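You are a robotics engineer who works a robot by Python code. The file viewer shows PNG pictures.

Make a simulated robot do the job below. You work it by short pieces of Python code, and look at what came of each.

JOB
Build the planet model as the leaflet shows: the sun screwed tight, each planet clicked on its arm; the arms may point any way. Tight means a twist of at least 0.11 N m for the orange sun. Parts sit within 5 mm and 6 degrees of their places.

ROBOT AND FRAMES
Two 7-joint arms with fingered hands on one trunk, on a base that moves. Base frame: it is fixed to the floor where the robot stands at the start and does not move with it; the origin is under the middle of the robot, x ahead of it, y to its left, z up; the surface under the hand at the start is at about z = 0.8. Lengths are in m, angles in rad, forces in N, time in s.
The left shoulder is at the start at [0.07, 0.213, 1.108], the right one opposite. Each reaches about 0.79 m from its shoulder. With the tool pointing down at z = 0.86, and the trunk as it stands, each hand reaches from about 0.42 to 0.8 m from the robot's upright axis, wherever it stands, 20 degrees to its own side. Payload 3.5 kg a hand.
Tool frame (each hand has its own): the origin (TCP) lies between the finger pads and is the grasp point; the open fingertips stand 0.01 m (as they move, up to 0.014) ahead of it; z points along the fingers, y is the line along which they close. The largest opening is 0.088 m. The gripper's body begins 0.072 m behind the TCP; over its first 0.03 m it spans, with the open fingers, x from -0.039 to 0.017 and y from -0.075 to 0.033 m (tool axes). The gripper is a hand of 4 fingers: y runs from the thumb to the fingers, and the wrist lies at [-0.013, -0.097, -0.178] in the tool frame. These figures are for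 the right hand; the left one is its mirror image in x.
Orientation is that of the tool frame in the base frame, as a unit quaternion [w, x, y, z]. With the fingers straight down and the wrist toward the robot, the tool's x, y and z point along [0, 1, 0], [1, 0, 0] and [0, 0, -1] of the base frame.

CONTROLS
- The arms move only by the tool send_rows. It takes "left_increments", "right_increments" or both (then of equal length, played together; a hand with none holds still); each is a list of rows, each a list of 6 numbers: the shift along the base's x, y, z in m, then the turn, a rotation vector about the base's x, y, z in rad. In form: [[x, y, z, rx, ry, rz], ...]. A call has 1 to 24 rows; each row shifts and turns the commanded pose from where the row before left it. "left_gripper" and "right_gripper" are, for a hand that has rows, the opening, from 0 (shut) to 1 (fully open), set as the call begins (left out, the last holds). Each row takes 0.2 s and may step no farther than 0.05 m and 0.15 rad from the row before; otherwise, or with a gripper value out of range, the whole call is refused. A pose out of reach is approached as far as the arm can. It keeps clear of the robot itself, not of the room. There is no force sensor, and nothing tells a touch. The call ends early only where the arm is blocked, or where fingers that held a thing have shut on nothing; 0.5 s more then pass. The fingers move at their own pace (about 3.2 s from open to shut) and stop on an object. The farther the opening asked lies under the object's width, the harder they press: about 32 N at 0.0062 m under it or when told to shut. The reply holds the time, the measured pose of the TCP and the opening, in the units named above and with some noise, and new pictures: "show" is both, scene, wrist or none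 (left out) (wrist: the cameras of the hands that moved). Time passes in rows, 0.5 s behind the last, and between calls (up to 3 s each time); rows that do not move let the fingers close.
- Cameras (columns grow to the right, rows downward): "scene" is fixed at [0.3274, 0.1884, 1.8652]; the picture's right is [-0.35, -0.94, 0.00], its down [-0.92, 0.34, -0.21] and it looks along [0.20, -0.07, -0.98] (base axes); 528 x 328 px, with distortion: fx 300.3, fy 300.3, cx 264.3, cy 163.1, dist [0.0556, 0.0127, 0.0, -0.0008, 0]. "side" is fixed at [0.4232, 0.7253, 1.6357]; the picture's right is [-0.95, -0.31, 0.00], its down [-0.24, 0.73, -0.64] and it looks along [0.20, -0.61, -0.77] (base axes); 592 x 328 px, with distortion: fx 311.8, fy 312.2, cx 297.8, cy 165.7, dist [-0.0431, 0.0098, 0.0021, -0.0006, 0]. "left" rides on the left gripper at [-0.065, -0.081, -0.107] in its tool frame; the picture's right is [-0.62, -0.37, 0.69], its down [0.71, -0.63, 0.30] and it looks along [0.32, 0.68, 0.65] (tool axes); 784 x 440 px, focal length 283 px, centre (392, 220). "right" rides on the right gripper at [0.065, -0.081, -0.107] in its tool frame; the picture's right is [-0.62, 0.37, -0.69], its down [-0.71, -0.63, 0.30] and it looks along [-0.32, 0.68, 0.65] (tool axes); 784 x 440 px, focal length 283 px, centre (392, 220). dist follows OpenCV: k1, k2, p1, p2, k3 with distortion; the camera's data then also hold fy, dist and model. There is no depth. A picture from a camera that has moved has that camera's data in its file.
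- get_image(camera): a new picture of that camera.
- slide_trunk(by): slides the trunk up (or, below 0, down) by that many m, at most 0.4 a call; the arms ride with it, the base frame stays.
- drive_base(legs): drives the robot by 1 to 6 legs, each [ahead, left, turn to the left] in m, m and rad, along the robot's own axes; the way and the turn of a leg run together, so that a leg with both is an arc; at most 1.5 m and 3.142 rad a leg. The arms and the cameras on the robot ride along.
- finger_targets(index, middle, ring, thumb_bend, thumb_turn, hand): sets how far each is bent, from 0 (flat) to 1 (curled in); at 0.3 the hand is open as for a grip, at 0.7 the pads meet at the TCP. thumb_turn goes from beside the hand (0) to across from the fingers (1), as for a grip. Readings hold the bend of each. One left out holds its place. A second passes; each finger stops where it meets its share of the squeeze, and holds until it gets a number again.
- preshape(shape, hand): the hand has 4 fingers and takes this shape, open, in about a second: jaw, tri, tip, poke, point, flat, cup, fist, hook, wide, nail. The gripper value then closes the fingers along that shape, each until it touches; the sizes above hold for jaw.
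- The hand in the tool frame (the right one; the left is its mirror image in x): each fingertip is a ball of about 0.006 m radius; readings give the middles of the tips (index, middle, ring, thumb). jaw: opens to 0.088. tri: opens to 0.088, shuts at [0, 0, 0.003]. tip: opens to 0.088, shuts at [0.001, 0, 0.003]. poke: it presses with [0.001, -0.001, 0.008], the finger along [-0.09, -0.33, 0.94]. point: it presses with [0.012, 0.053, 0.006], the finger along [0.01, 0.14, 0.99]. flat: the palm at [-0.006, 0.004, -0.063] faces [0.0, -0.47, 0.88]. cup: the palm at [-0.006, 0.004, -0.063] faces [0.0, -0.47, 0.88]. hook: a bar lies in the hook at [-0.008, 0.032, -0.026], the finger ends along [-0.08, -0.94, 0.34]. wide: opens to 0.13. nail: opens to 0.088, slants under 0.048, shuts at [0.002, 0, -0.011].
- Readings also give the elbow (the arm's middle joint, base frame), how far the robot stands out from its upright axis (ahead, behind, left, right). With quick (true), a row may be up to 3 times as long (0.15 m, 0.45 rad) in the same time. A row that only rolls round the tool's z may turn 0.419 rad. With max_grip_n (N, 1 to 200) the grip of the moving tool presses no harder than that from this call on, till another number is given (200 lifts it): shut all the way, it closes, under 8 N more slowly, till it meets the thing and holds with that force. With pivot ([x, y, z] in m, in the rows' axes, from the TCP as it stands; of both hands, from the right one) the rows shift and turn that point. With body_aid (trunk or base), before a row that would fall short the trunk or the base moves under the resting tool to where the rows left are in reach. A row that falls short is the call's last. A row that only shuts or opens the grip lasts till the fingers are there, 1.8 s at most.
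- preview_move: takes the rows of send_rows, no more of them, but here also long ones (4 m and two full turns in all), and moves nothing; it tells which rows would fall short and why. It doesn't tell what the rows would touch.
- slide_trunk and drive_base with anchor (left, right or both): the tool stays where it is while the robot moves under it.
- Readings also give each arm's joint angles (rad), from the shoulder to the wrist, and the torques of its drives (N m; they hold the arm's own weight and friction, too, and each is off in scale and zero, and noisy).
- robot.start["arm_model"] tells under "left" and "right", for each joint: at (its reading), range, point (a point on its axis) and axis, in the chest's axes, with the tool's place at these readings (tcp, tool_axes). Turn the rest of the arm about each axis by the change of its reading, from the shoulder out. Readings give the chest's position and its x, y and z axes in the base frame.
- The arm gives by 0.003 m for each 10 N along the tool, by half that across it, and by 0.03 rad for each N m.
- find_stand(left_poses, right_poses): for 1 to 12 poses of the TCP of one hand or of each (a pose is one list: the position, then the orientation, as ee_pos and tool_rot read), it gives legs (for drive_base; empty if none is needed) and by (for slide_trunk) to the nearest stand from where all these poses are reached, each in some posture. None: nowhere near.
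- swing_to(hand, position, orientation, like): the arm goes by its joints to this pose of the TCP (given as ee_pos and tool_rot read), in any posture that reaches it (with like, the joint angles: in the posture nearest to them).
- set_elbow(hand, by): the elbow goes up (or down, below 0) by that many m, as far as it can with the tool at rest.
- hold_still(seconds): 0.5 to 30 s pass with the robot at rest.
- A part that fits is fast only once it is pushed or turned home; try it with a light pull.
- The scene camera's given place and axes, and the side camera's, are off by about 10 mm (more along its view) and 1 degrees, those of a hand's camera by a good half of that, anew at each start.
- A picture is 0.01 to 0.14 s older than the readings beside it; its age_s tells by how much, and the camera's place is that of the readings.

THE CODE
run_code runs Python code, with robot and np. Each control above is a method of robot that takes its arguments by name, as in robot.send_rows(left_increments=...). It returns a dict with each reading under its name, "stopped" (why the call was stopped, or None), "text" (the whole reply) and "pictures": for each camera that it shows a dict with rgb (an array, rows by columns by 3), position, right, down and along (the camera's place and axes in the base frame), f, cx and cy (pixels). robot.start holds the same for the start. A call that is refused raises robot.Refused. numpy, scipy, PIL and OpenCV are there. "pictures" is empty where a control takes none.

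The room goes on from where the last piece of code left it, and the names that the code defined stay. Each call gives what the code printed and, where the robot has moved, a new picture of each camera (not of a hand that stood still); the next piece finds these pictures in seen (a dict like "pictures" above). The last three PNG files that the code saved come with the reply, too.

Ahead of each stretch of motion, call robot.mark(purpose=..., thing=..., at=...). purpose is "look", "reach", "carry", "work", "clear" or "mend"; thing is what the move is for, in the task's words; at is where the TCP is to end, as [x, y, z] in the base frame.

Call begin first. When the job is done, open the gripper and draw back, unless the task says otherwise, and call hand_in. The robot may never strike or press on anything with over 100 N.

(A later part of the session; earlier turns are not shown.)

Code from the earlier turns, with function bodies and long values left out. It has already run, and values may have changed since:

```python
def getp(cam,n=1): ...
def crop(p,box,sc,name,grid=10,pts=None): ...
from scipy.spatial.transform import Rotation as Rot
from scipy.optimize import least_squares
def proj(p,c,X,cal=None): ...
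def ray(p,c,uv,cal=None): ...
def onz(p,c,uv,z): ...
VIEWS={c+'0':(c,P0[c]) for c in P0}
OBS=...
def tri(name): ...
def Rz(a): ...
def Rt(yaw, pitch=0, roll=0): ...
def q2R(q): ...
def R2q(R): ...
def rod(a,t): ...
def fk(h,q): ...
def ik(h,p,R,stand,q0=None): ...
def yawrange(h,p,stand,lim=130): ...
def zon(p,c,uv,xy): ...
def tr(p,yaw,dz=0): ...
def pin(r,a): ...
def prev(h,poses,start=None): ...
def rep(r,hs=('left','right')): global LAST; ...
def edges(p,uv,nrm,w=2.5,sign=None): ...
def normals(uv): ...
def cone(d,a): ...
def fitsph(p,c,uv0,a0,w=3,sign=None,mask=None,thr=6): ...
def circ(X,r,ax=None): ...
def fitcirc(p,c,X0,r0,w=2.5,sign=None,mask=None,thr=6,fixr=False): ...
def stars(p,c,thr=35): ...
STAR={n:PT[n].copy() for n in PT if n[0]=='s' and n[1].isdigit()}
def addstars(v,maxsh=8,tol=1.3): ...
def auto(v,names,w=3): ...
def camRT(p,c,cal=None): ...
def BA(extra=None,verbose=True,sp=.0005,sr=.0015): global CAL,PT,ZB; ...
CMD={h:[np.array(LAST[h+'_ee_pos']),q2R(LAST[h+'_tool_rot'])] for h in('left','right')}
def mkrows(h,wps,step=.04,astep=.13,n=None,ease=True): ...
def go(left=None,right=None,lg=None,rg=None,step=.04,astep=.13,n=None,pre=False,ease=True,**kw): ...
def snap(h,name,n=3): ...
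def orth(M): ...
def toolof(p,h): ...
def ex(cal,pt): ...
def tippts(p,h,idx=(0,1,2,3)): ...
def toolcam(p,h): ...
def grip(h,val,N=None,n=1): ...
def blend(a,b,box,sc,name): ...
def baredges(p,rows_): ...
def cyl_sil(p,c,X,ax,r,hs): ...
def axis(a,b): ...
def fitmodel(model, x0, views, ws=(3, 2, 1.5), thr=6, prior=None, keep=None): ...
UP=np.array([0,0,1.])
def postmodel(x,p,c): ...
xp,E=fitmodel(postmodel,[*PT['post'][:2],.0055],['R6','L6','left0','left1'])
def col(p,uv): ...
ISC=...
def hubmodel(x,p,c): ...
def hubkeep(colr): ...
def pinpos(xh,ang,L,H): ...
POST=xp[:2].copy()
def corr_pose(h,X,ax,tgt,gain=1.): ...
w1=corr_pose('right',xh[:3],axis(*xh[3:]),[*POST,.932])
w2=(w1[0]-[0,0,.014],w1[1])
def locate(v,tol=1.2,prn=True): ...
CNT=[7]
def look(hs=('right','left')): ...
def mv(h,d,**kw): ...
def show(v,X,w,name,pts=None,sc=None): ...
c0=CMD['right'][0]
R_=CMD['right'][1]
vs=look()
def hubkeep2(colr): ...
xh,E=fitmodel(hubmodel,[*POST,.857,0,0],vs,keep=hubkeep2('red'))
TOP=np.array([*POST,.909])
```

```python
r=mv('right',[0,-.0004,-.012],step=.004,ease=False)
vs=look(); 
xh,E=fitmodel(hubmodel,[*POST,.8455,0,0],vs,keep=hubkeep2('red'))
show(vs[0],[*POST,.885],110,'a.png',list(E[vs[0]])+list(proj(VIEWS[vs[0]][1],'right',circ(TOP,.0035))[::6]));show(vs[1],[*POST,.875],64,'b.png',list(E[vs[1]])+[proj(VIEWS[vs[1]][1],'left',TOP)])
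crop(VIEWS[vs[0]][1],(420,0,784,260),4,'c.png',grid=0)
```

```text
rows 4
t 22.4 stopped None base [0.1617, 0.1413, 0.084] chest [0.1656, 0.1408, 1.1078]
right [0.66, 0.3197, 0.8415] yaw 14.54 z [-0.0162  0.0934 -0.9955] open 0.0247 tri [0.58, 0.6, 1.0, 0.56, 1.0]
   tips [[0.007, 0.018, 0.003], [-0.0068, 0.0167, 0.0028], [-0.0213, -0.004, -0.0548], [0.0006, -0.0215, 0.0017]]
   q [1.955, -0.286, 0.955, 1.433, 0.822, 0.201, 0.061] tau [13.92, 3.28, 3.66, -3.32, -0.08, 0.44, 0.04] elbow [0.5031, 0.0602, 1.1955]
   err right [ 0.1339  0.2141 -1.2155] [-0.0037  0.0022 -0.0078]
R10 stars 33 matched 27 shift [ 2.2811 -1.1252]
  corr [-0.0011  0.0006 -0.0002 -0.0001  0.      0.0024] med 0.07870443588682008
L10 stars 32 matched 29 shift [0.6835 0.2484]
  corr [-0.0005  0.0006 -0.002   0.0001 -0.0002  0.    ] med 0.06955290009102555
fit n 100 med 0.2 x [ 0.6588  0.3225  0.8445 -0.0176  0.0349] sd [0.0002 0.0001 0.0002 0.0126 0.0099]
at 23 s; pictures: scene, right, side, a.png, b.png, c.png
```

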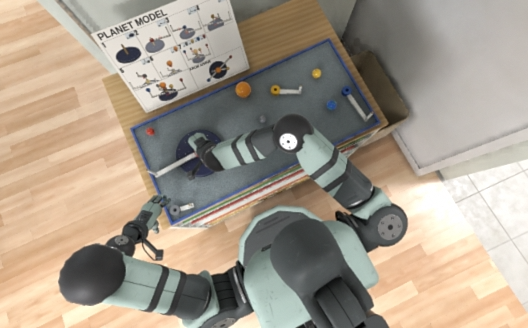

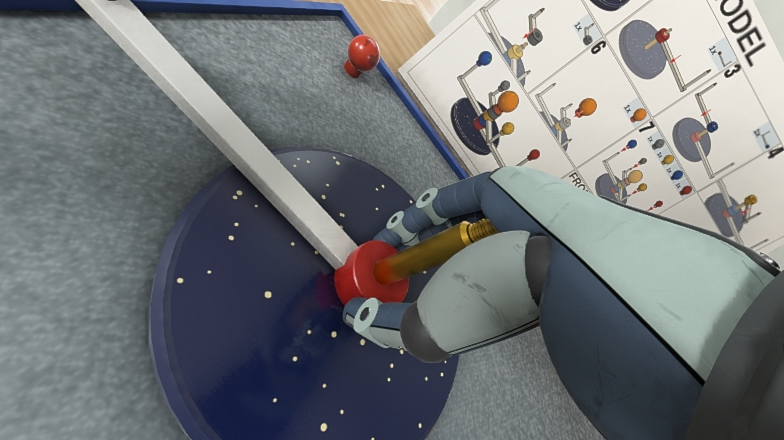

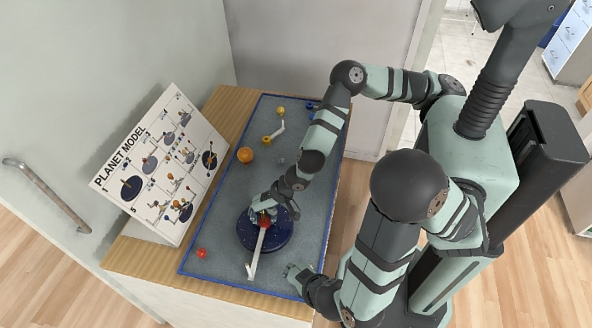

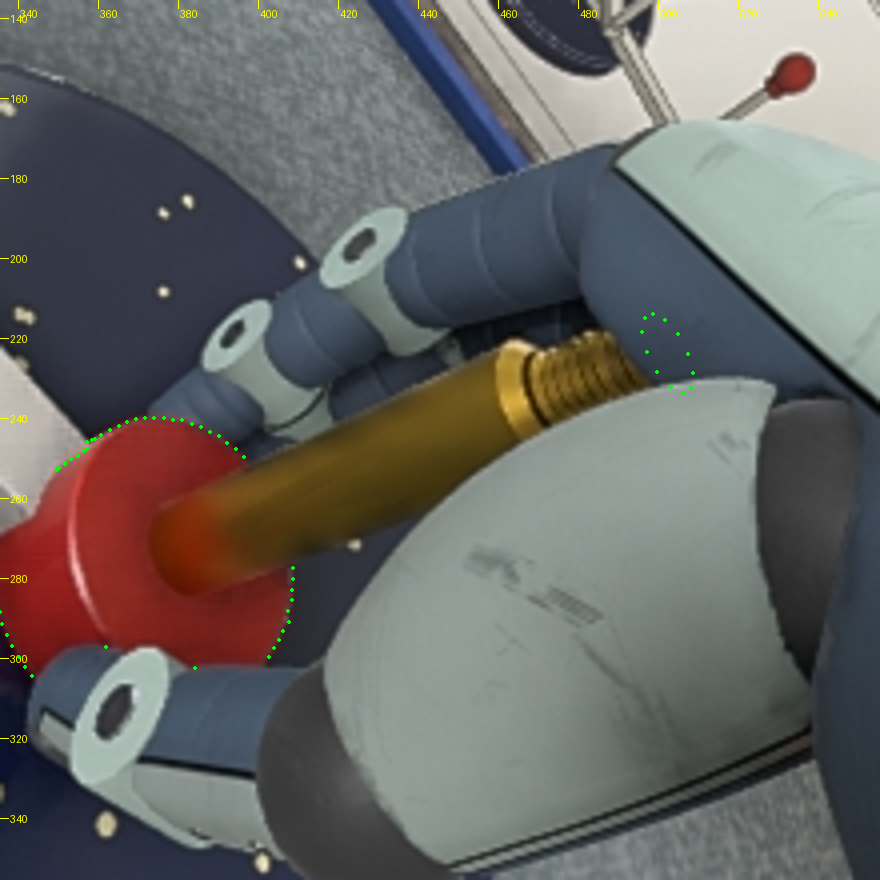

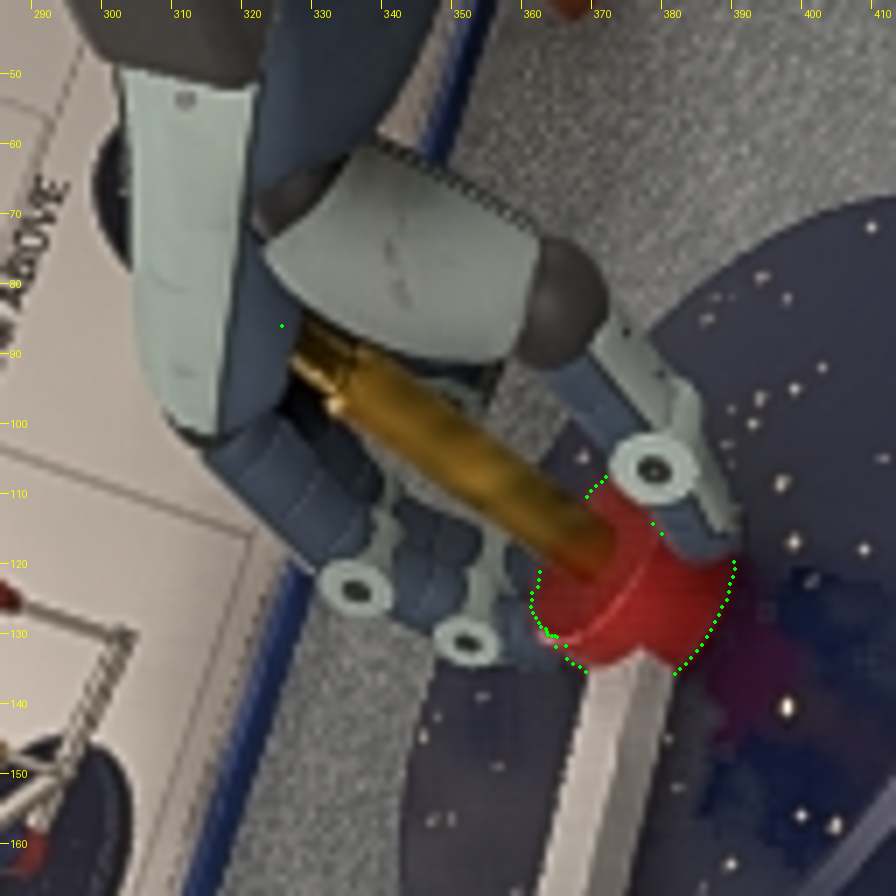

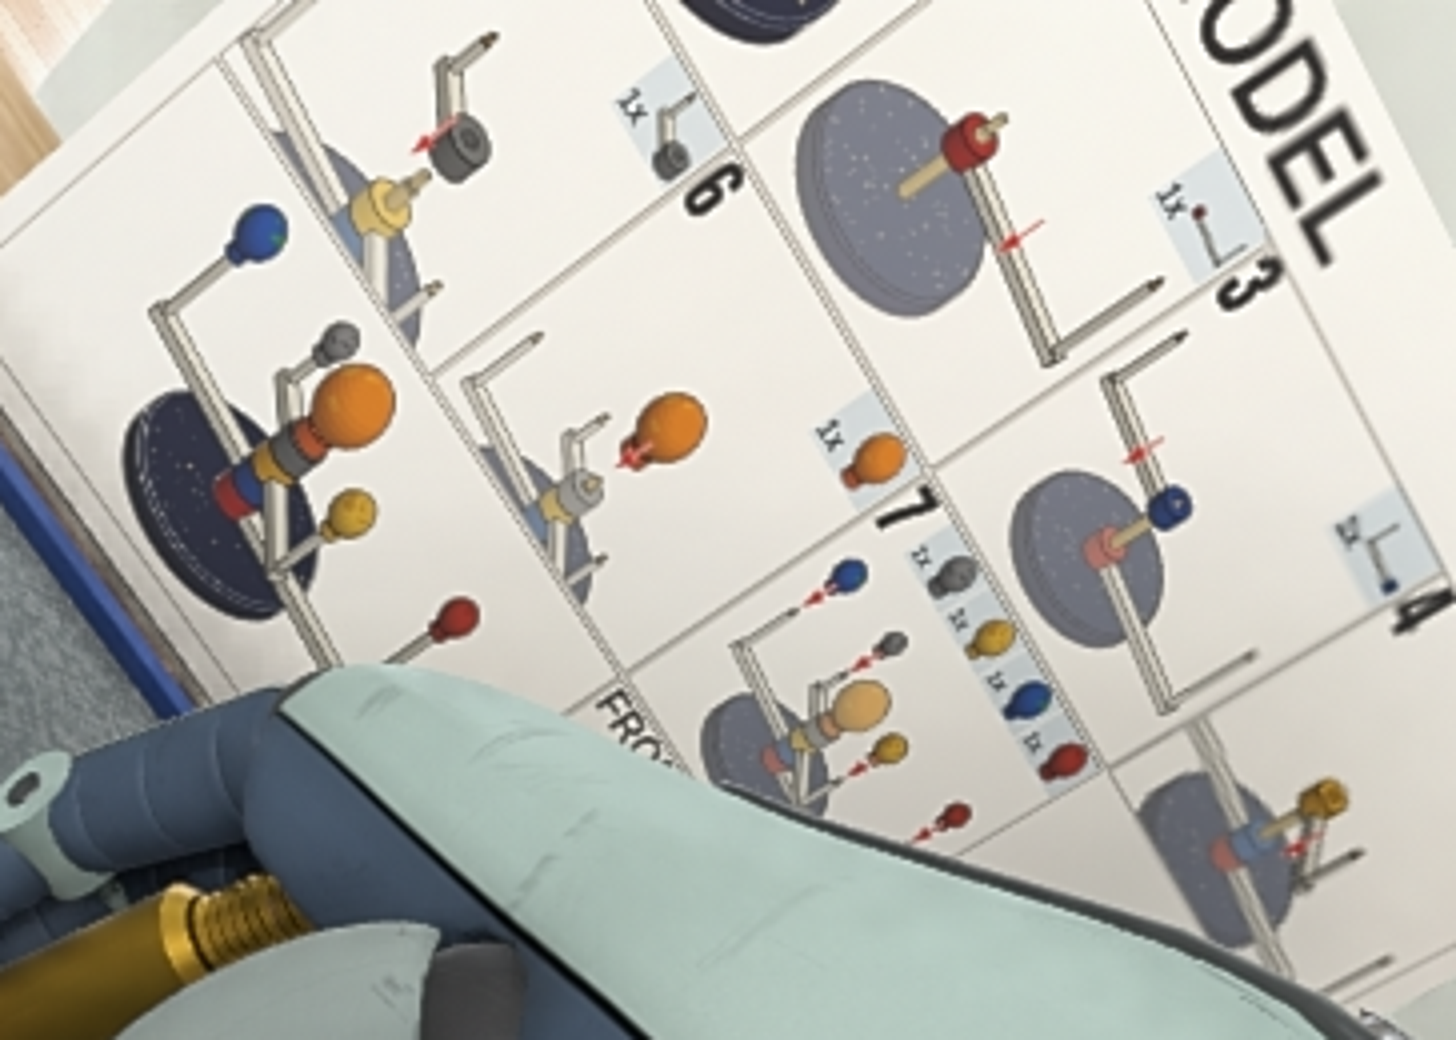

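```python
robot.mark(purpose='clear',thing='red arm',at=[0.66,0.32,0.94])
r=grip('right',.052/.088)
c0=CMD['right'][0].copy();R_=CMD['right'][1]
r=go(right=[(c0+[0,0,.095],R_)],step=.035)
robot.mark(purpose='reach',thing='blue arm',at=[float(v) for v in PT['bhub']-[0,0,.004]])
B=PT['bhub']
r=go(right=[([.665,.25,.95],Rt(8)),([B[0],B[1]+.06,.92],Rt(-52)),([B[0],B[1],.865],Rt(-60))],step=.045)
p=snap('right','R11'); vs=look(['left'])
xr,E=fitmodel(hubmodel,[*POST,.843,0,0],vs,keep=hubkeep2('red'),prior=lambda x:(x[:2]-POST)/.0005)
show(vs[0],[*POST,.86],64,'b.png',E[vs[0]])
def mathub(v,X,colr):
    x,E=fitmodel(hubmodel,[*X,0,0],[v],ws=(4,2.5,1.5),keep=hubkeep(colr),prior=lambda x:np.r_[x[3:]/.002,(x[2]-.8252)/.001])
    h,p=VIEWS[v]; t,R=toolof(p,h); print('hub',x[:3],'tool',t,'read',p['tcp'],'cmd',CMD[h][0],'in tool',R.T@(x[:3]-t))
    show(v,x[:3],75,'a.png',list(E[v])+tippts(p,h,(0,1,3))); return x[:3]-t
d=mathub('R11',B,'blue')
```

```text
t 24.2 stopped None base [0.1617, 0.1412, 0.084] chest [0.1657, 0.1407, 1.1078]
right [0.6595, 0.3192, 0.8419] yaw 14.54 z [-0.0178  0.0946 -0.9954] open 0.0514 tri [0.47, 0.46, 0.95, 0.47, 0.99]
   tips [[0.0073, 0.0312, 0.0033], [-0.0072, 0.0327, 0.0033], [-0.0213, -0.0057, -0.047], [0.0002, -0.033, 0.0022]]
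   q [1.957, -0.284, 0.955, 1.436, 0.822, 0.202, 0.065] tau [13.27, 2.95, 3.51, -3.25, -0.09, 0.4, 0.02] elbow [0.5051, 0.0613, 1.1949]
rows 5
t 25.8 stopped None base [0.1617, 0.1412, 0.084] chest [0.1655, 0.1406, 1.1078]
right [0.6589, 0.319, 0.9374] yaw 14.54 z [-0.0178  0.0946 -0.9954] open 0.0514 tri [0.47, 0.46, 0.95, 0.47, 0.99]
   tips [[0.0073, 0.0312, 0.0033], [-0.0072, 0.0327, 0.0033], [-0.0213, -0.0057, -0.047], [0.0002, -0.033, 0.0022]]
   q [2.164, -0.227, 1.077, 1.473, 0.906, 0.024, 0.059] tau [12.54, 4.13, 3.08, -3.96, -0.19, 0.42, 0.0] elbow [0.4812, 0.0442, 1.2544]
   err right [-0.9661 -0.4859 -0.3155] [-0.0025  0.0038 -0.0078]
rows 16
t 29.9 stopped None base [0.1617, 0.1412, 0.084] chest [0.1659, 0.1383, 1.1072]
right [0.692, -0.2595, 0.8657] yaw -59.98 z [-0.0024  0.0014 -1.    ] open 0.0514 tri [0.47, 0.46, 0.95, 0.47, 0.99]
   tips [[0.0073, 0.0312, 0.0033], [-0.0072, 0.0327, 0.0033], [-0.0213, -0.0057, -0.047], [0.0002, -0.033, 0.0022]]
   q [2.278, 0.744, 0.41, 1.759, 1.112, 0.215, 0.393] tau [11.66, -4.95, 3.75, -2.65, 0.38, 0.34, 0.1] elbow [0.4549, -0.2415, 1.2321]
   err right [ 0.2784 -1.2463  0.7   ] [0.0014 0.0024 0.0003]
L11 stars 30 matched 29 shift [-0.2536 -0.106 ]
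  corr [ 0.0006  0.0007 -0.0009  0.0003  0.0002  0.0007] med 0.08451434243280431
fit n 85 med 0.12 x [ 0.659   0.3222  0.8427 -0.0283  0.023 ] sd [0.0002 0.0001 0.0002 0.013  0.0111]
fit n 174 med 0.12 x [ 0.6906 -0.2572  0.8262  0.0003  0.    ] sd [0.     0.0002 0.0003 0.0009 0.0008]
hub [ 0.6906 -0.2572  0.8262] tool [ 0.6914 -0.257   0.8659] read [ 0.692  -0.2595  0.8657] cmd [ 0.6917 -0.2583  0.865 ] in tool [-0.0008 -0.0001  0.0397]
at 30 s; pictures: scene, right, side, b.png, a.png
```

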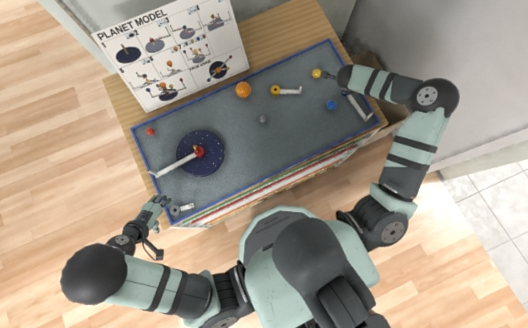

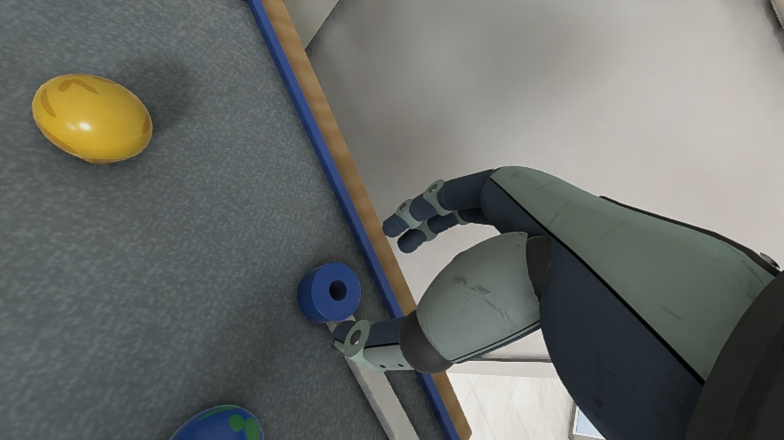

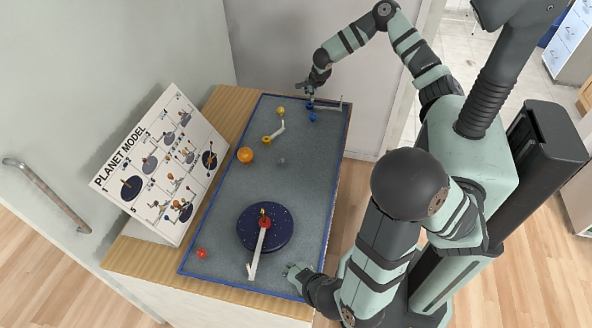

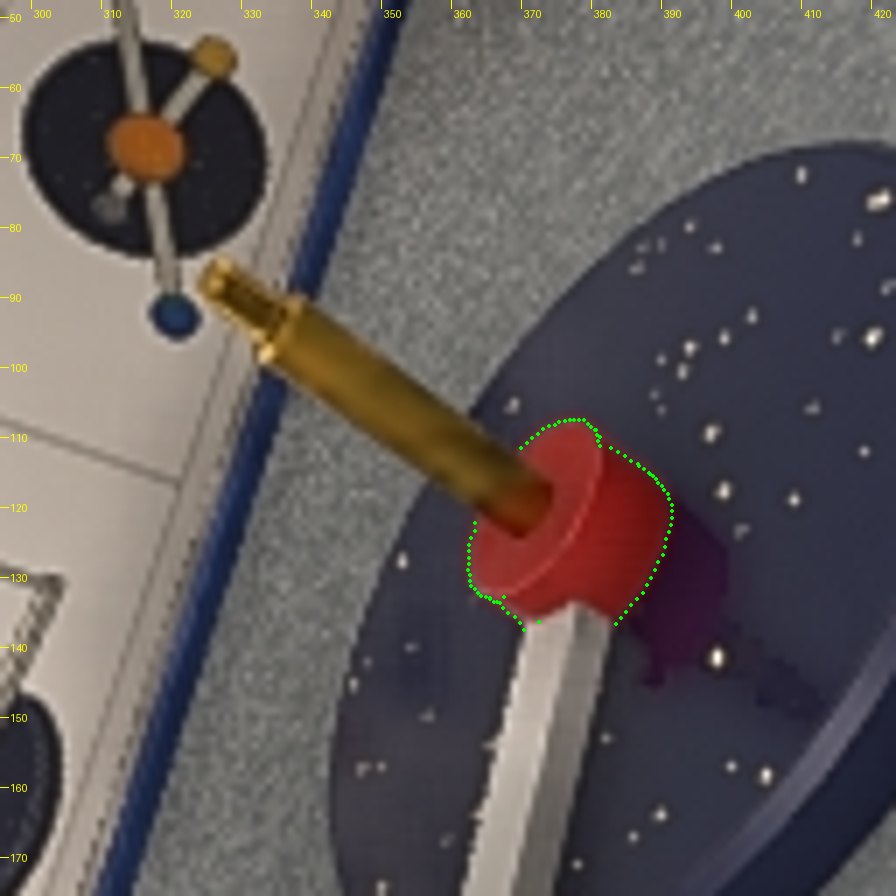

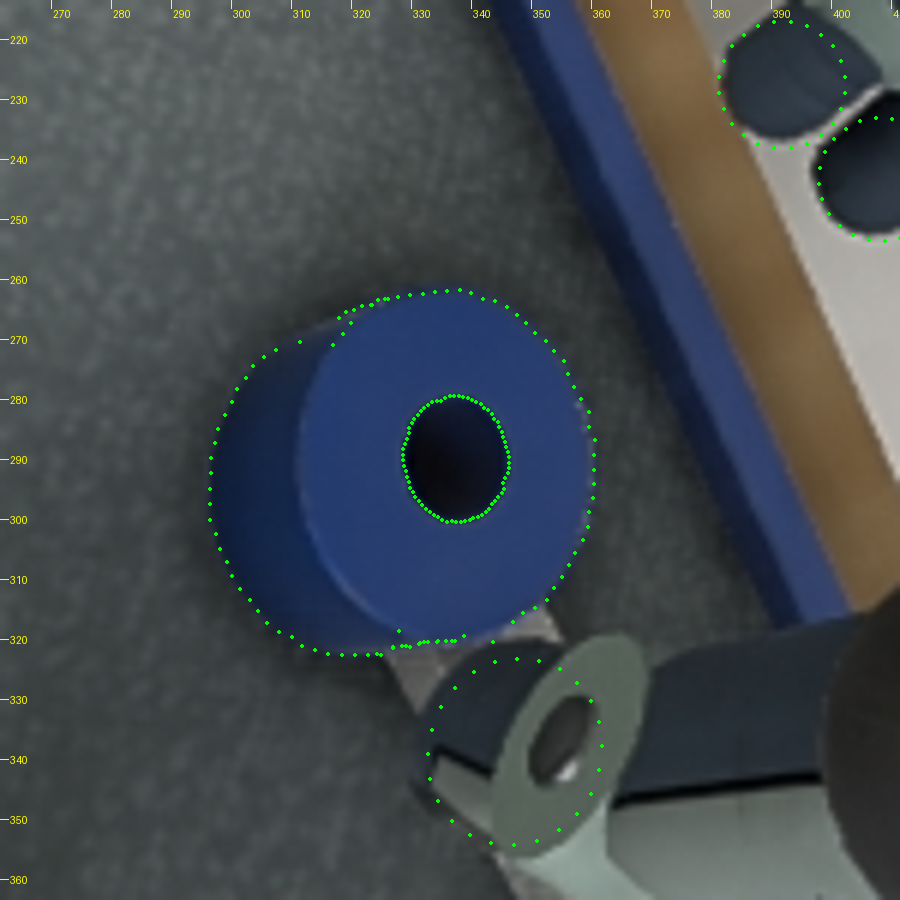

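```python
R_=CMD['right'][1]
r=mv('right',d-R_@np.array([0,.001,-.004]),step=.016)
r=grip('right',0,22)
p=snap('right','R12'); d=mathub('R12',B,'blue')
```

```text
rows 5
t 31.3 stopped None base [0.1617, 0.1412, 0.084] chest [0.1662, 0.1395, 1.1075]
right [0.6896, -0.2589, 0.8212] yaw -59.87 z [-0.003   0.0033 -1.    ] open 0.0514 tri [0.47, 0.46, 0.95, 0.47, 0.99]
   tips [[0.0073, 0.0312, 0.0033], [-0.0072, 0.0327, 0.0033], [-0.0213, -0.0057, -0.047], [0.0002, -0.033, 0.0022]]
   q [2.145, 0.74, 0.419, 1.731, 1.047, 0.288, 0.426] tau [12.85, -3.81, 3.12, -2.17, 0.26, 0.46, 0.07] elbow [0.469, -0.2397, 1.2086]
   err right [-0.8404 -1.2929 -0.0598] [0.0033 0.003  0.0022]
t 33.2 stopped None base [0.1617, 0.1412, 0.084] chest [0.1662, 0.1395, 1.1076]
right [0.6894, -0.2587, 0.8212] yaw -59.87 z [-0.001   0.0039 -1.    ] open 0.0219 tri [0.59, 0.59, 0.98, 0.57, 1.0]
   tips [[0.0077, 0.0181, 0.0038], [-0.008, 0.0179, 0.0033], [-0.0213, -0.0052, -0.0506], [0.0012, -0.02, 0.0022]]
   q [2.145, 0.74, 0.419, 1.731, 1.047, 0.288, 0.426] tau [12.65, -3.76, 3.35, -2.33, 0.34, 0.4, -0.02] elbow [0.469, -0.2397, 1.2086]
fit n 136 med 0.11 x [ 0.6918 -0.257   0.8256 -0.0001 -0.0003] sd [0.     0.0002 0.0002 0.0008 0.0009]
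hub [ 0.6918 -0.257   0.8257] tool [ 0.6911 -0.2559  0.8216] read [ 0.6894 -0.2587  0.8212] cmd [ 0.6904 -0.2576  0.8213] in tool [ 0.0001  0.0014 -0.004 ]
at 33 s; pictures: scene, right, side, a.png
```

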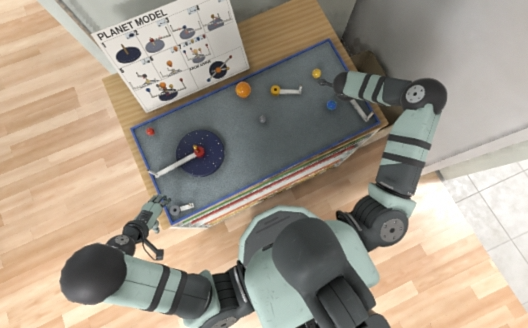

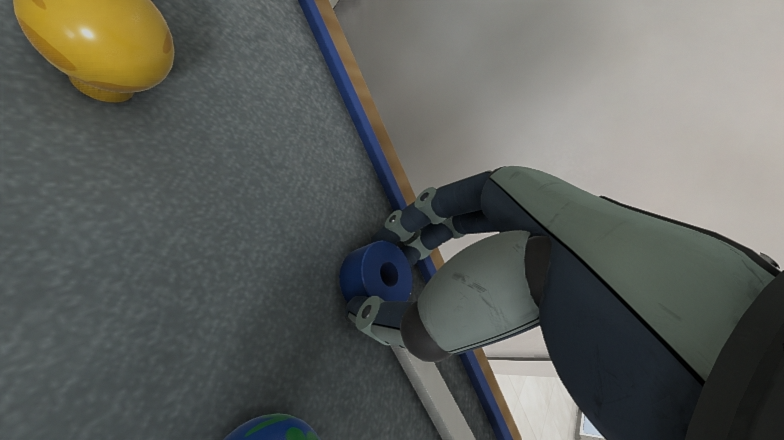

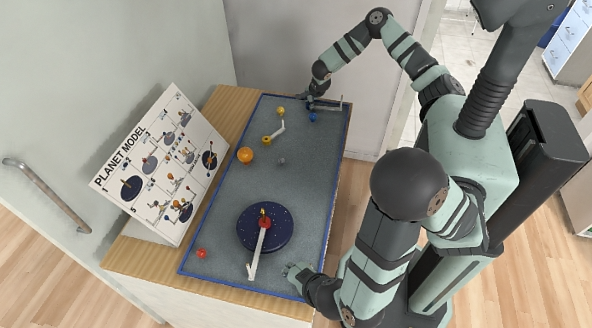

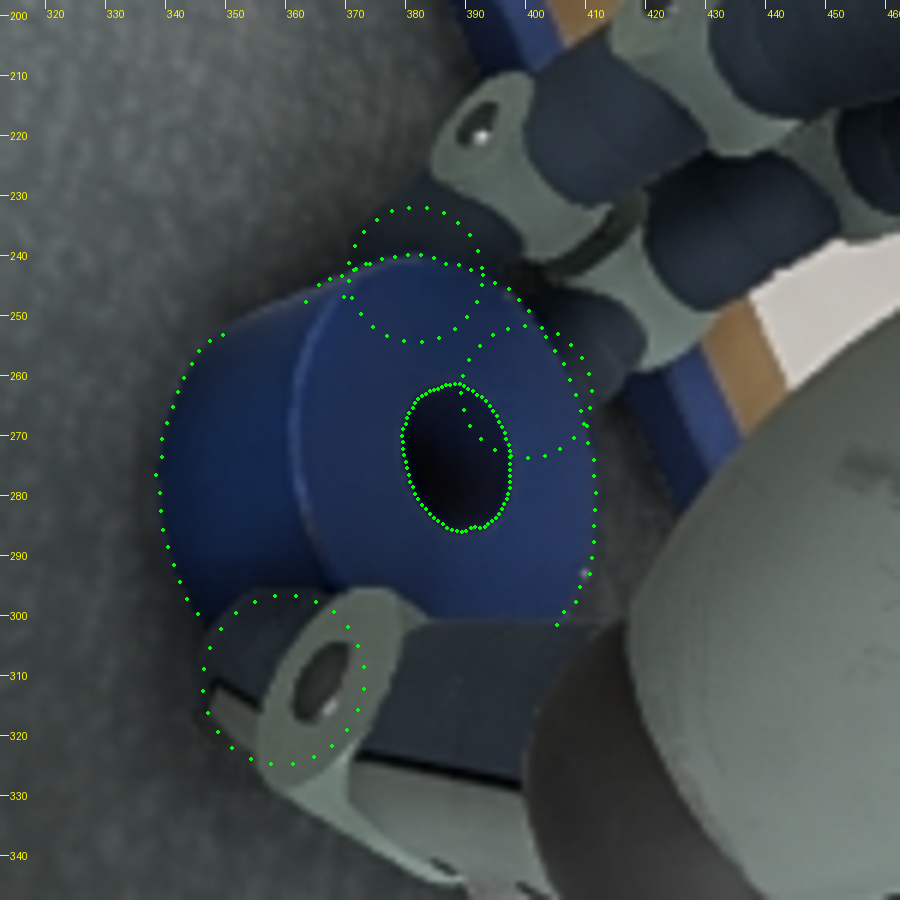

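```python
robot.mark(purpose='carry',thing='blue arm',at=[0.659,0.322,0.857])
c0=CMD['right'][0].copy(); Rg=Rt(32,0,-1.5); tg=np.array([*POST,.937])-Rg@np.array([0.0008,.0014,-.004])
r=go(right=[(c0+[0,0,.05],Rt(-60)),(c0+[0,.04,.10],Rt(-52)),([.662,.25,.955],Rt(26,0,-1.5)),(tg+[0,0,.008],Rg),(tg,Rg)],step=.042)
vs=look(); t,R=toolof(VIEWS[vs[0]][1],'right')
ISC['blue']=lambda C:(C[:,2]>1.9*C[:,0])&(C[:,2]>1.4*C[:,1])&(C[:,1]>1.25*C[:,0])
xh,E=fitmodel(hubmodel,[*(t+R@[0,.0014,-.004]),0,0],vs,ws=(4,2.5,1.5),keep=hubkeep('blue'))
show(vs[0],xh[:3],75,'a.png',E[vs[0]]);show(vs[1],xh[:3],55,'b.png',E[vs[1]])
```

```text
rows 18
t 38.1 stopped None base [0.1617, 0.1412, 0.084] chest [0.1654, 0.1412, 1.1076]
right [0.6567, 0.3189, 0.932] yaw 31.95 z [ 0.0194 -0.0268 -0.9995] open 0.0215 tri [0.61, 0.59, 1.0, 0.6, 1.0]
   tips [[0.0078, 0.0163, 0.003], [-0.0079, 0.0181, 0.0042], [-0.0207, -0.0041, -0.0553], [-0.0011, -0.0209, 0.0035]]
   q [2.192, -0.218, 1.014, 1.487, 0.761, -0.021, -0.246] tau [12.4, 4.85, 3.15, -4.17, -0.26, 0.34, -0.04] elbow [0.4788, 0.04, 1.2624]
   err right [-1.601  -1.7571 -1.0223] [-0.0046 -0.0056 -0.0009]
R12 stars 49 matched 38 shift [0.6656 0.2381]
  corr [-0.0004  0.0001  0.0001 -0.0001  0.0002  0.0016] med 0.05626339461792895
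L12 stars 32 matched 30 shift [ 0.058  -0.2497]
  corr [ 0.0002  0.0007 -0.001   0.      0.      0.    ] med 0.07861797282598104
fit n 129 med 0.44 x [ 0.6548  0.32    0.9381 -0.3334 -0.0177] sd [0.0001 0.0001 0.0001 0.0095 0.0078]
at 38 s; pictures: scene, right, side, a.png, b.png
```

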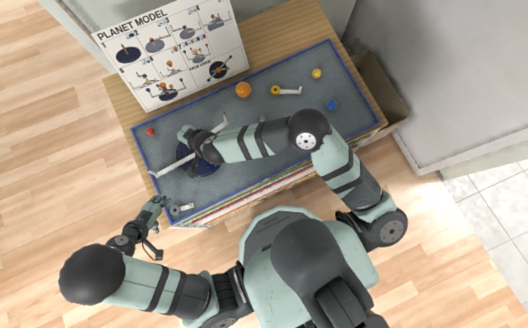

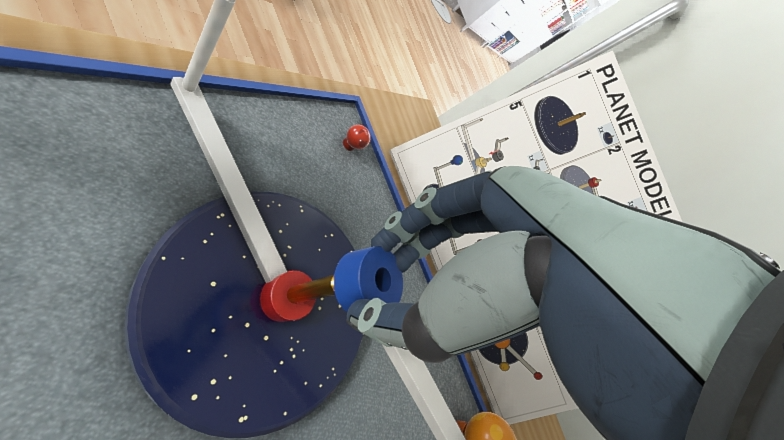

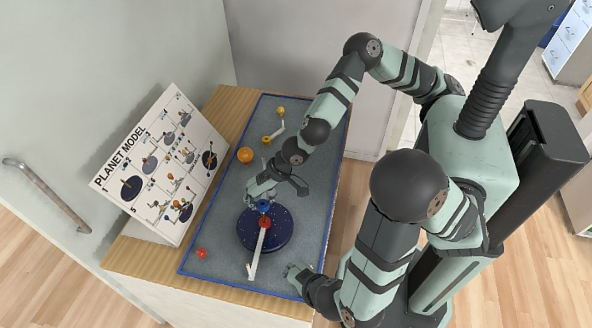

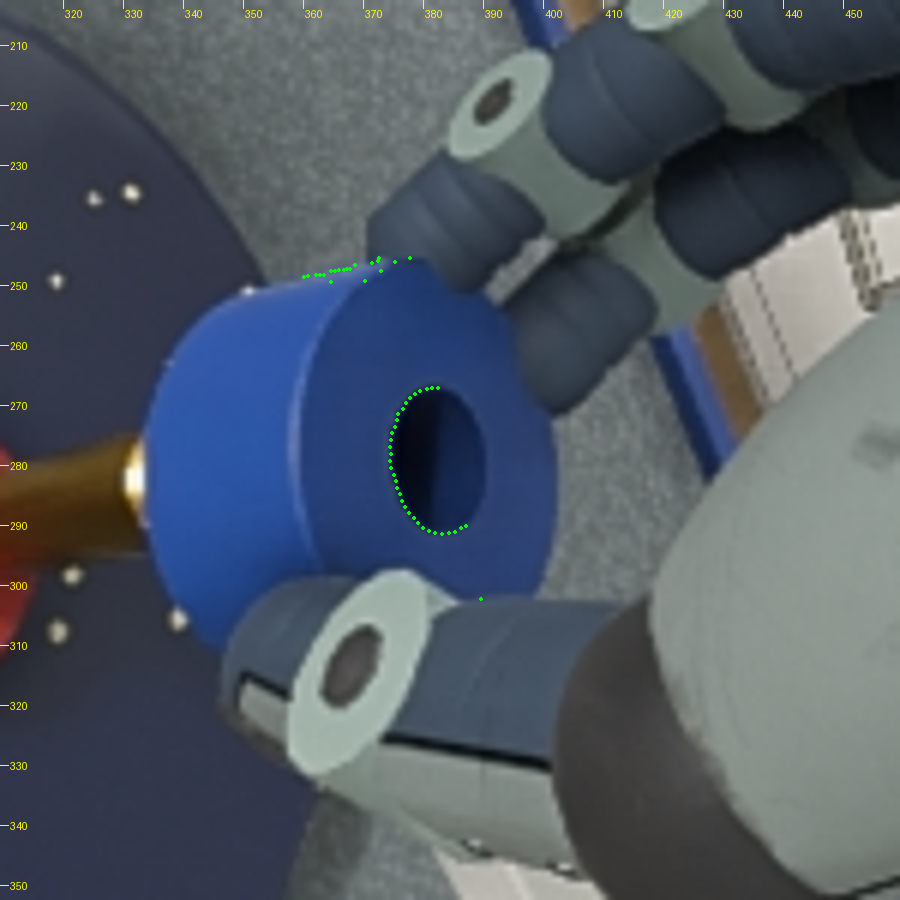

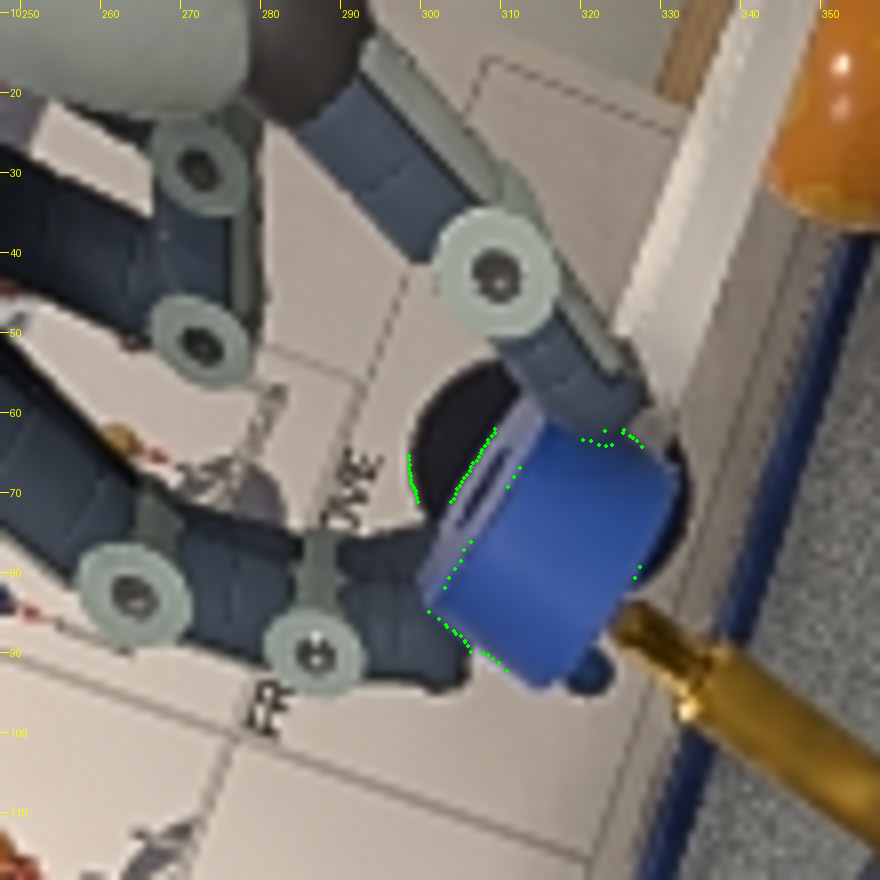

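```python
vs=look()
def tri2(obs):
    A=np.zeros((3,3));b=np.zeros(3)
    for v,uv in obs:
        c,p=VIEWS[v]; t,d=ray(p,c,uv); M=np.eye(3)-np.outer(d,d); A+=M;b+=M@t
    return np.linalg.solve(A,b)
X=tri2([(vs[0],(382.5,279)),(vs[1],(308,69.5))]); print(X)
xh,E=fitmodel(hubmodel,[*X,.1,-.08],vs,ws=(4,2.5,1.5),thr=4,keep=hubkeep('blue'))
t,R=toolof(VIEWS[vs[0]][1],'right'); print('in tool',R.T@(xh[:3]-t),R.T@axis(*xh[3:]))
show(vs[0],xh[:3],75,'a.png',E[vs[0]]);show(vs[1],xh[:3],55,'b.png',E[vs[1]])
```

```text
R13 stars 49 matched 38 shift [0.6781 0.2256]
  corr [-0.0004  0.0001  0.0001 -0.0001  0.0002  0.0016] med 0.05747378513464696
L13 stars 32 matched 30 shift [ 0.0597 -0.2402]
  corr [ 0.0002  0.0007 -0.001   0.      0.      0.    ] med 0.0809776432002991
[0.6584 0.3194 0.932 ]
fit n 259 med 0.18 x [ 0.6587  0.3194  0.9319  0.0691 -0.086 ] sd [0.0001 0.     0.0001 0.0043 0.0048]
in tool [-0.0016  0.0005  0.0021] [-0.1412  0.013  -0.9899]
at 38 s; pictures: a.png, b.png
```

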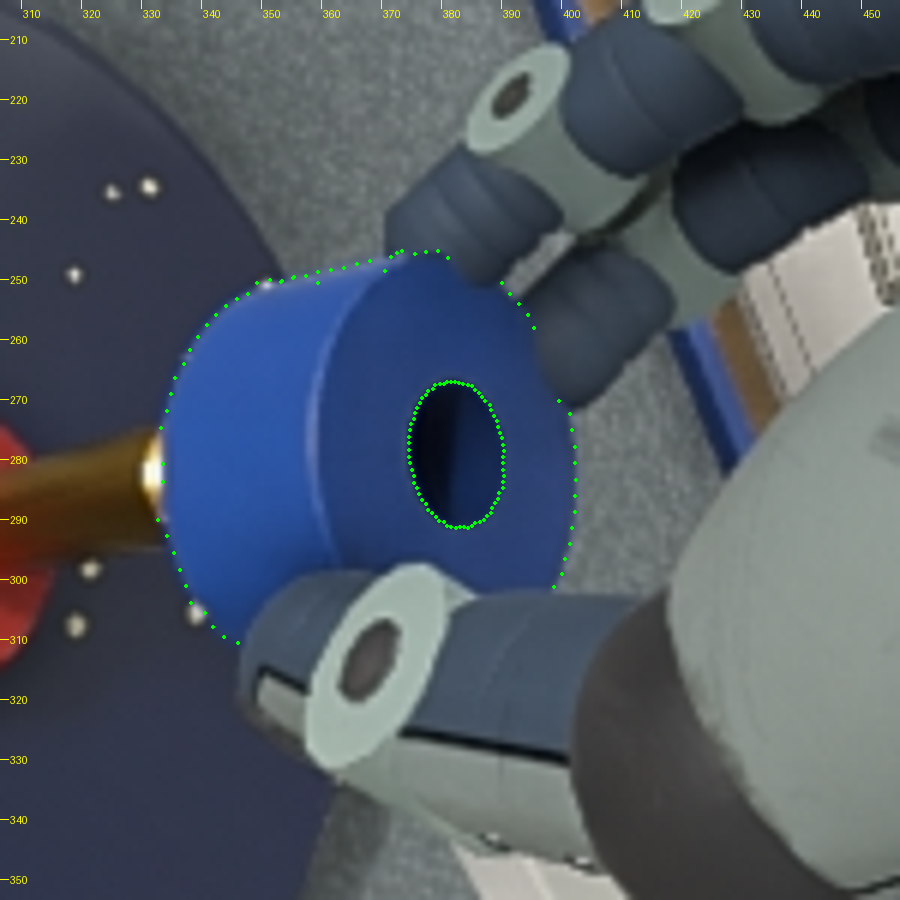

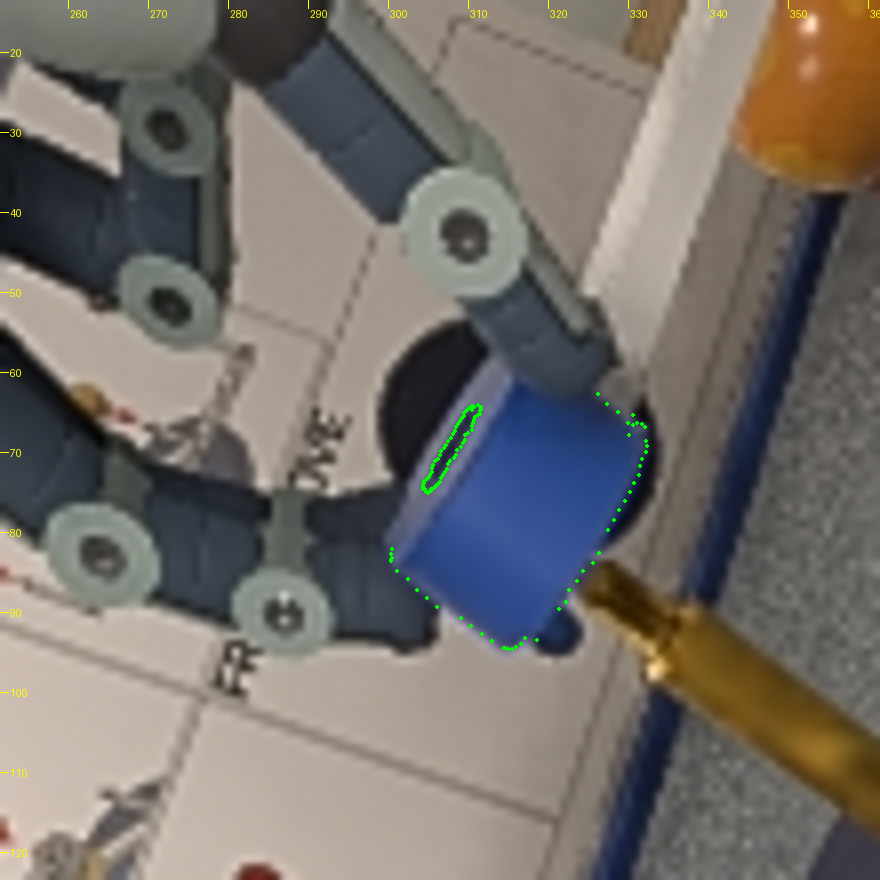

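```python
w1=corr_pose('right',xh[:3],axis(*xh[3:]),[*POST,.931]); 
c0,R_=CMD['right']
rows=[[float(v) for v in np.r_[w1[0]-c0,Rot.from_matrix(w1[1]@R_.T).as_rotvec()]],[0,0,-.003,0,0,0],[0,0,-.007,0,0,0],[0,0,-.006,0,0,0],[0,0,-.005,0,0,0]]
r=robot.send_rows(right_increments=rows); CMD['right']=[w1[0]-[0,0,.021],w1[1]]; rep(r,['right']); print(CMD['right'][0])
vs=look(); t,R=toolof(VIEWS[vs[0]][1],'right')
xh,E=fitmodel(hubmodel,[*POST,.910,0,0],vs,ws=(4,2.5,1.5),thr=4,keep=hubkeep('blue'))
print('in tool',R.T@(xh[:3]-t),R.T@axis(*xh[3:]))
show(vs[0],xh[:3],75,'a.png',E[vs[0]]);show(vs[1],xh[:3],55,'b.png',E[vs[1]])
```

```text
t 39.5 stopped None base [0.1617, 0.1412, 0.084] chest [0.1656, 0.1411, 1.1075]
right [0.6566, 0.3229, 0.9103] yaw 32.16 z [ 0.0858 -0.1045 -0.9908] open 0.0208 tri [0.6, 0.59, 1.0, 0.57, 1.0]
   tips [[0.0076, 0.0173, 0.0028], [-0.008, 0.0177, 0.0031], [-0.0207, -0.0041, -0.0553], [-0.0001, -0.0198, 0.0031]]
   q [2.131, -0.297, 1.026, 1.435, 0.864, 0.054, -0.283] tau [12.42, 3.77, 3.57, -3.93, -0.44, 0.5, 0.1] elbow [0.4787, 0.0619, 1.2429]
[0.6585 0.3235 0.9109]
R14 stars 49 matched 38 shift [ 0.8348 -0.4154]
  corr [-0.0006  0.0006  0.0001  0.0005  0.      0.0001] med 0.06458484700672784
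L14 stars 28 matched 28 shift [-0.2257 -0.2273]
  corr [ 0.0003  0.0011 -0.0015 -0.0001 -0.0002  0.0004] med 0.08451147449207497
fit n 259 med 0.18 x [ 0.6588  0.323   0.9095 -0.0178  0.0264] sd [0.0001 0.     0.0001 0.0055 0.0045]
in tool [-0.001   0.0001  0.0023] [-0.1033  0.0138 -0.9946]
at 39 s; pictures: scene, right, side, a.png, b.png
```

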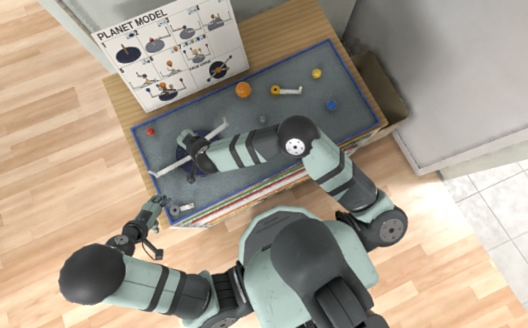

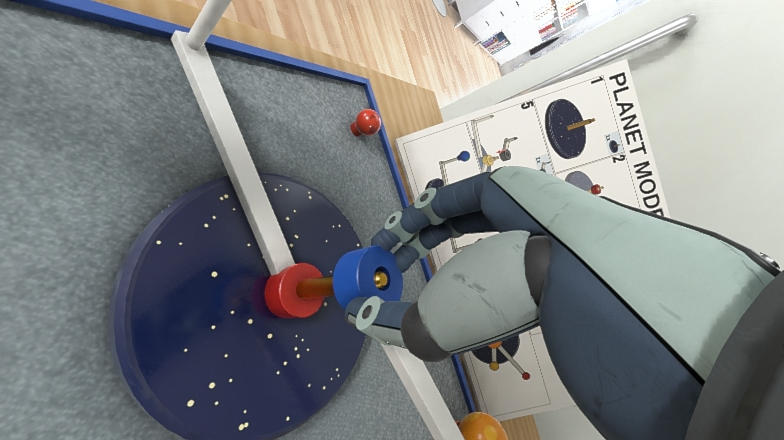

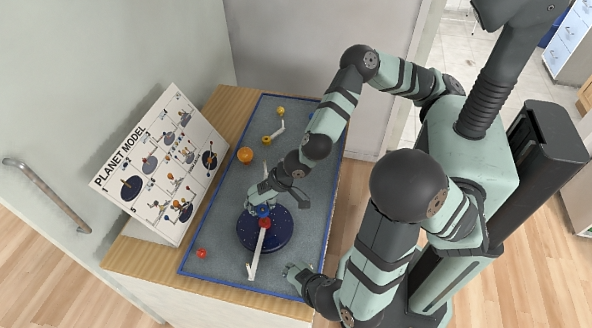

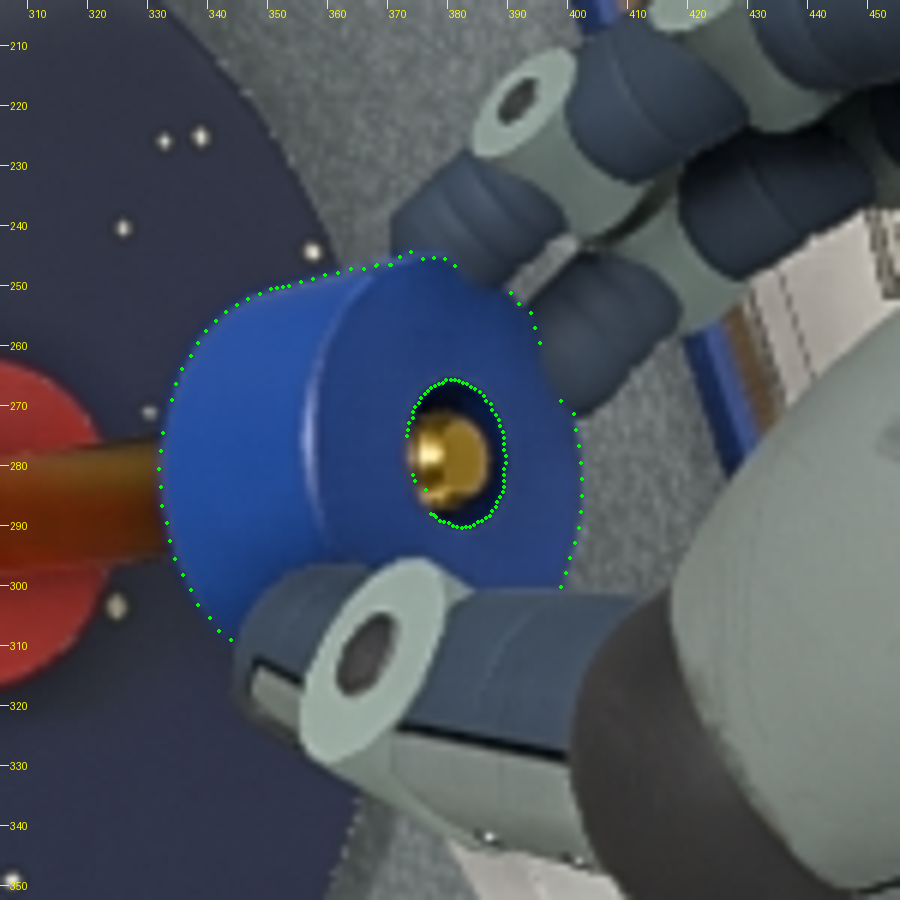

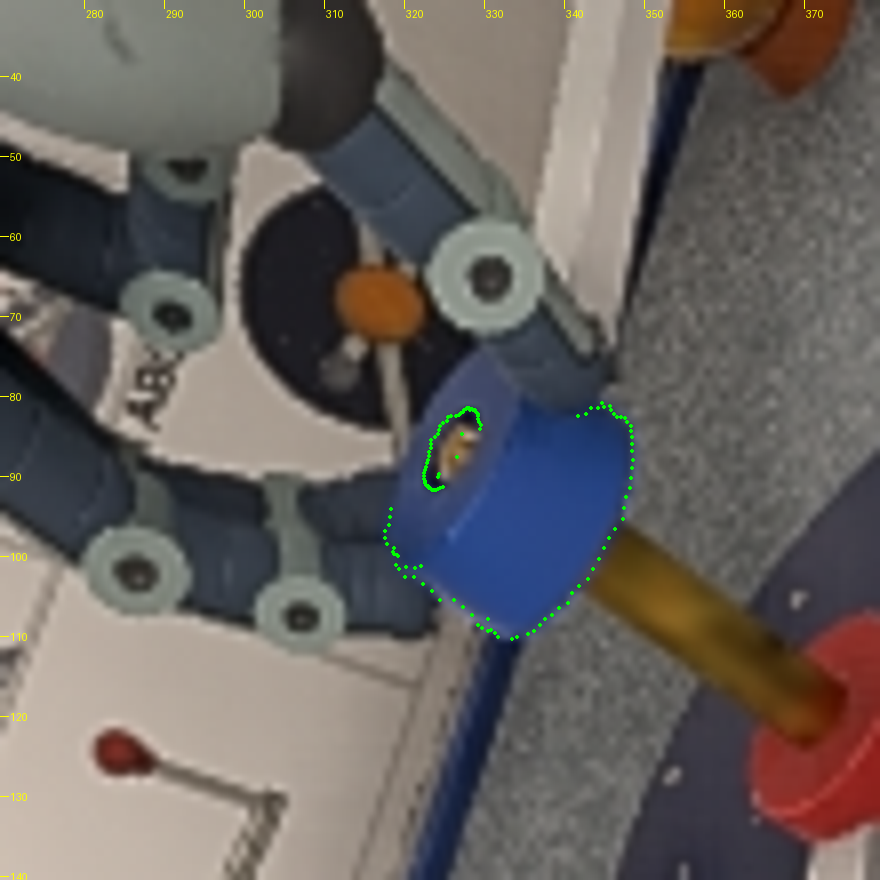

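```python
w1=corr_pose('right',xh[:3],axis(*xh[3:]),[POST[0]-.0003,POST[1]-.0005,.8605])
r=go(right=[w1],step=.009)
vs=look(); t,R=toolof(VIEWS[vs[0]][1],'right')
xh,E=fitmodel(hubmodel,[*POST,.861,0,0],vs,ws=(4,2.5,1.5),thr=4,keep=hubkeep2('blue'))
print('in tool',R.T@(xh[:3]-t),R.T@axis(*xh[3:]))
show(vs[0],xh[:3],75,'a.png',E[vs[0]]);show(vs[1],xh[:3],55,'b.png',E[vs[1]])
```

```text
rows 8
t 41.3 stopped None base [0.1617, 0.1413, 0.084] chest [0.1654, 0.1417, 1.1075]
right [0.6583, 0.3218, 0.8615] yaw 32.09 z [ 0.068  -0.0833 -0.9942] open 0.0208 tri [0.6, 0.6, 1.0, 0.57, 1.0]
   tips [[0.0076, 0.0173, 0.0028], [-0.0085, 0.0166, 0.0035], [-0.0207, -0.0041, -0.0553], [0.0016, -0.0204, 0.0026]]
   q [1.986, -0.278, 1.014, 1.426, 0.846, 0.176, -0.319] tau [13.23, 4.12, 3.09, -2.93, 0.12, 0.41, -0.01] elbow [0.5003, 0.0587, 1.2073]
   err right [-0.1163 -0.3568 -0.4025] [-0.0022 -0.0032  0.0012]
R15 stars 40 matched 32 shift [ 1.5129 -1.0925]
  corr [-0.0009  0.0012  0.0008  0.0004  0.      0.0014] med 0.07945393483542773
L15 stars 28 matched 26 shift [-1.5359 -0.0529]
  corr [ 0.0016  0.0004 -0.0007 -0.      0.0004  0.0003] med 0.0882290141262274
fit n 133 med 0.23 x [ 0.6587  0.322   0.8616 -0.0245 -0.0242] sd [0.0002 0.0001 0.0002 0.008  0.0093]
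in tool [-0.0008 -0.0002  0.003 ] [-0.114  -0.0202 -0.9933]
at 41 s; pictures: scene, right, side, a.png, b.png
```

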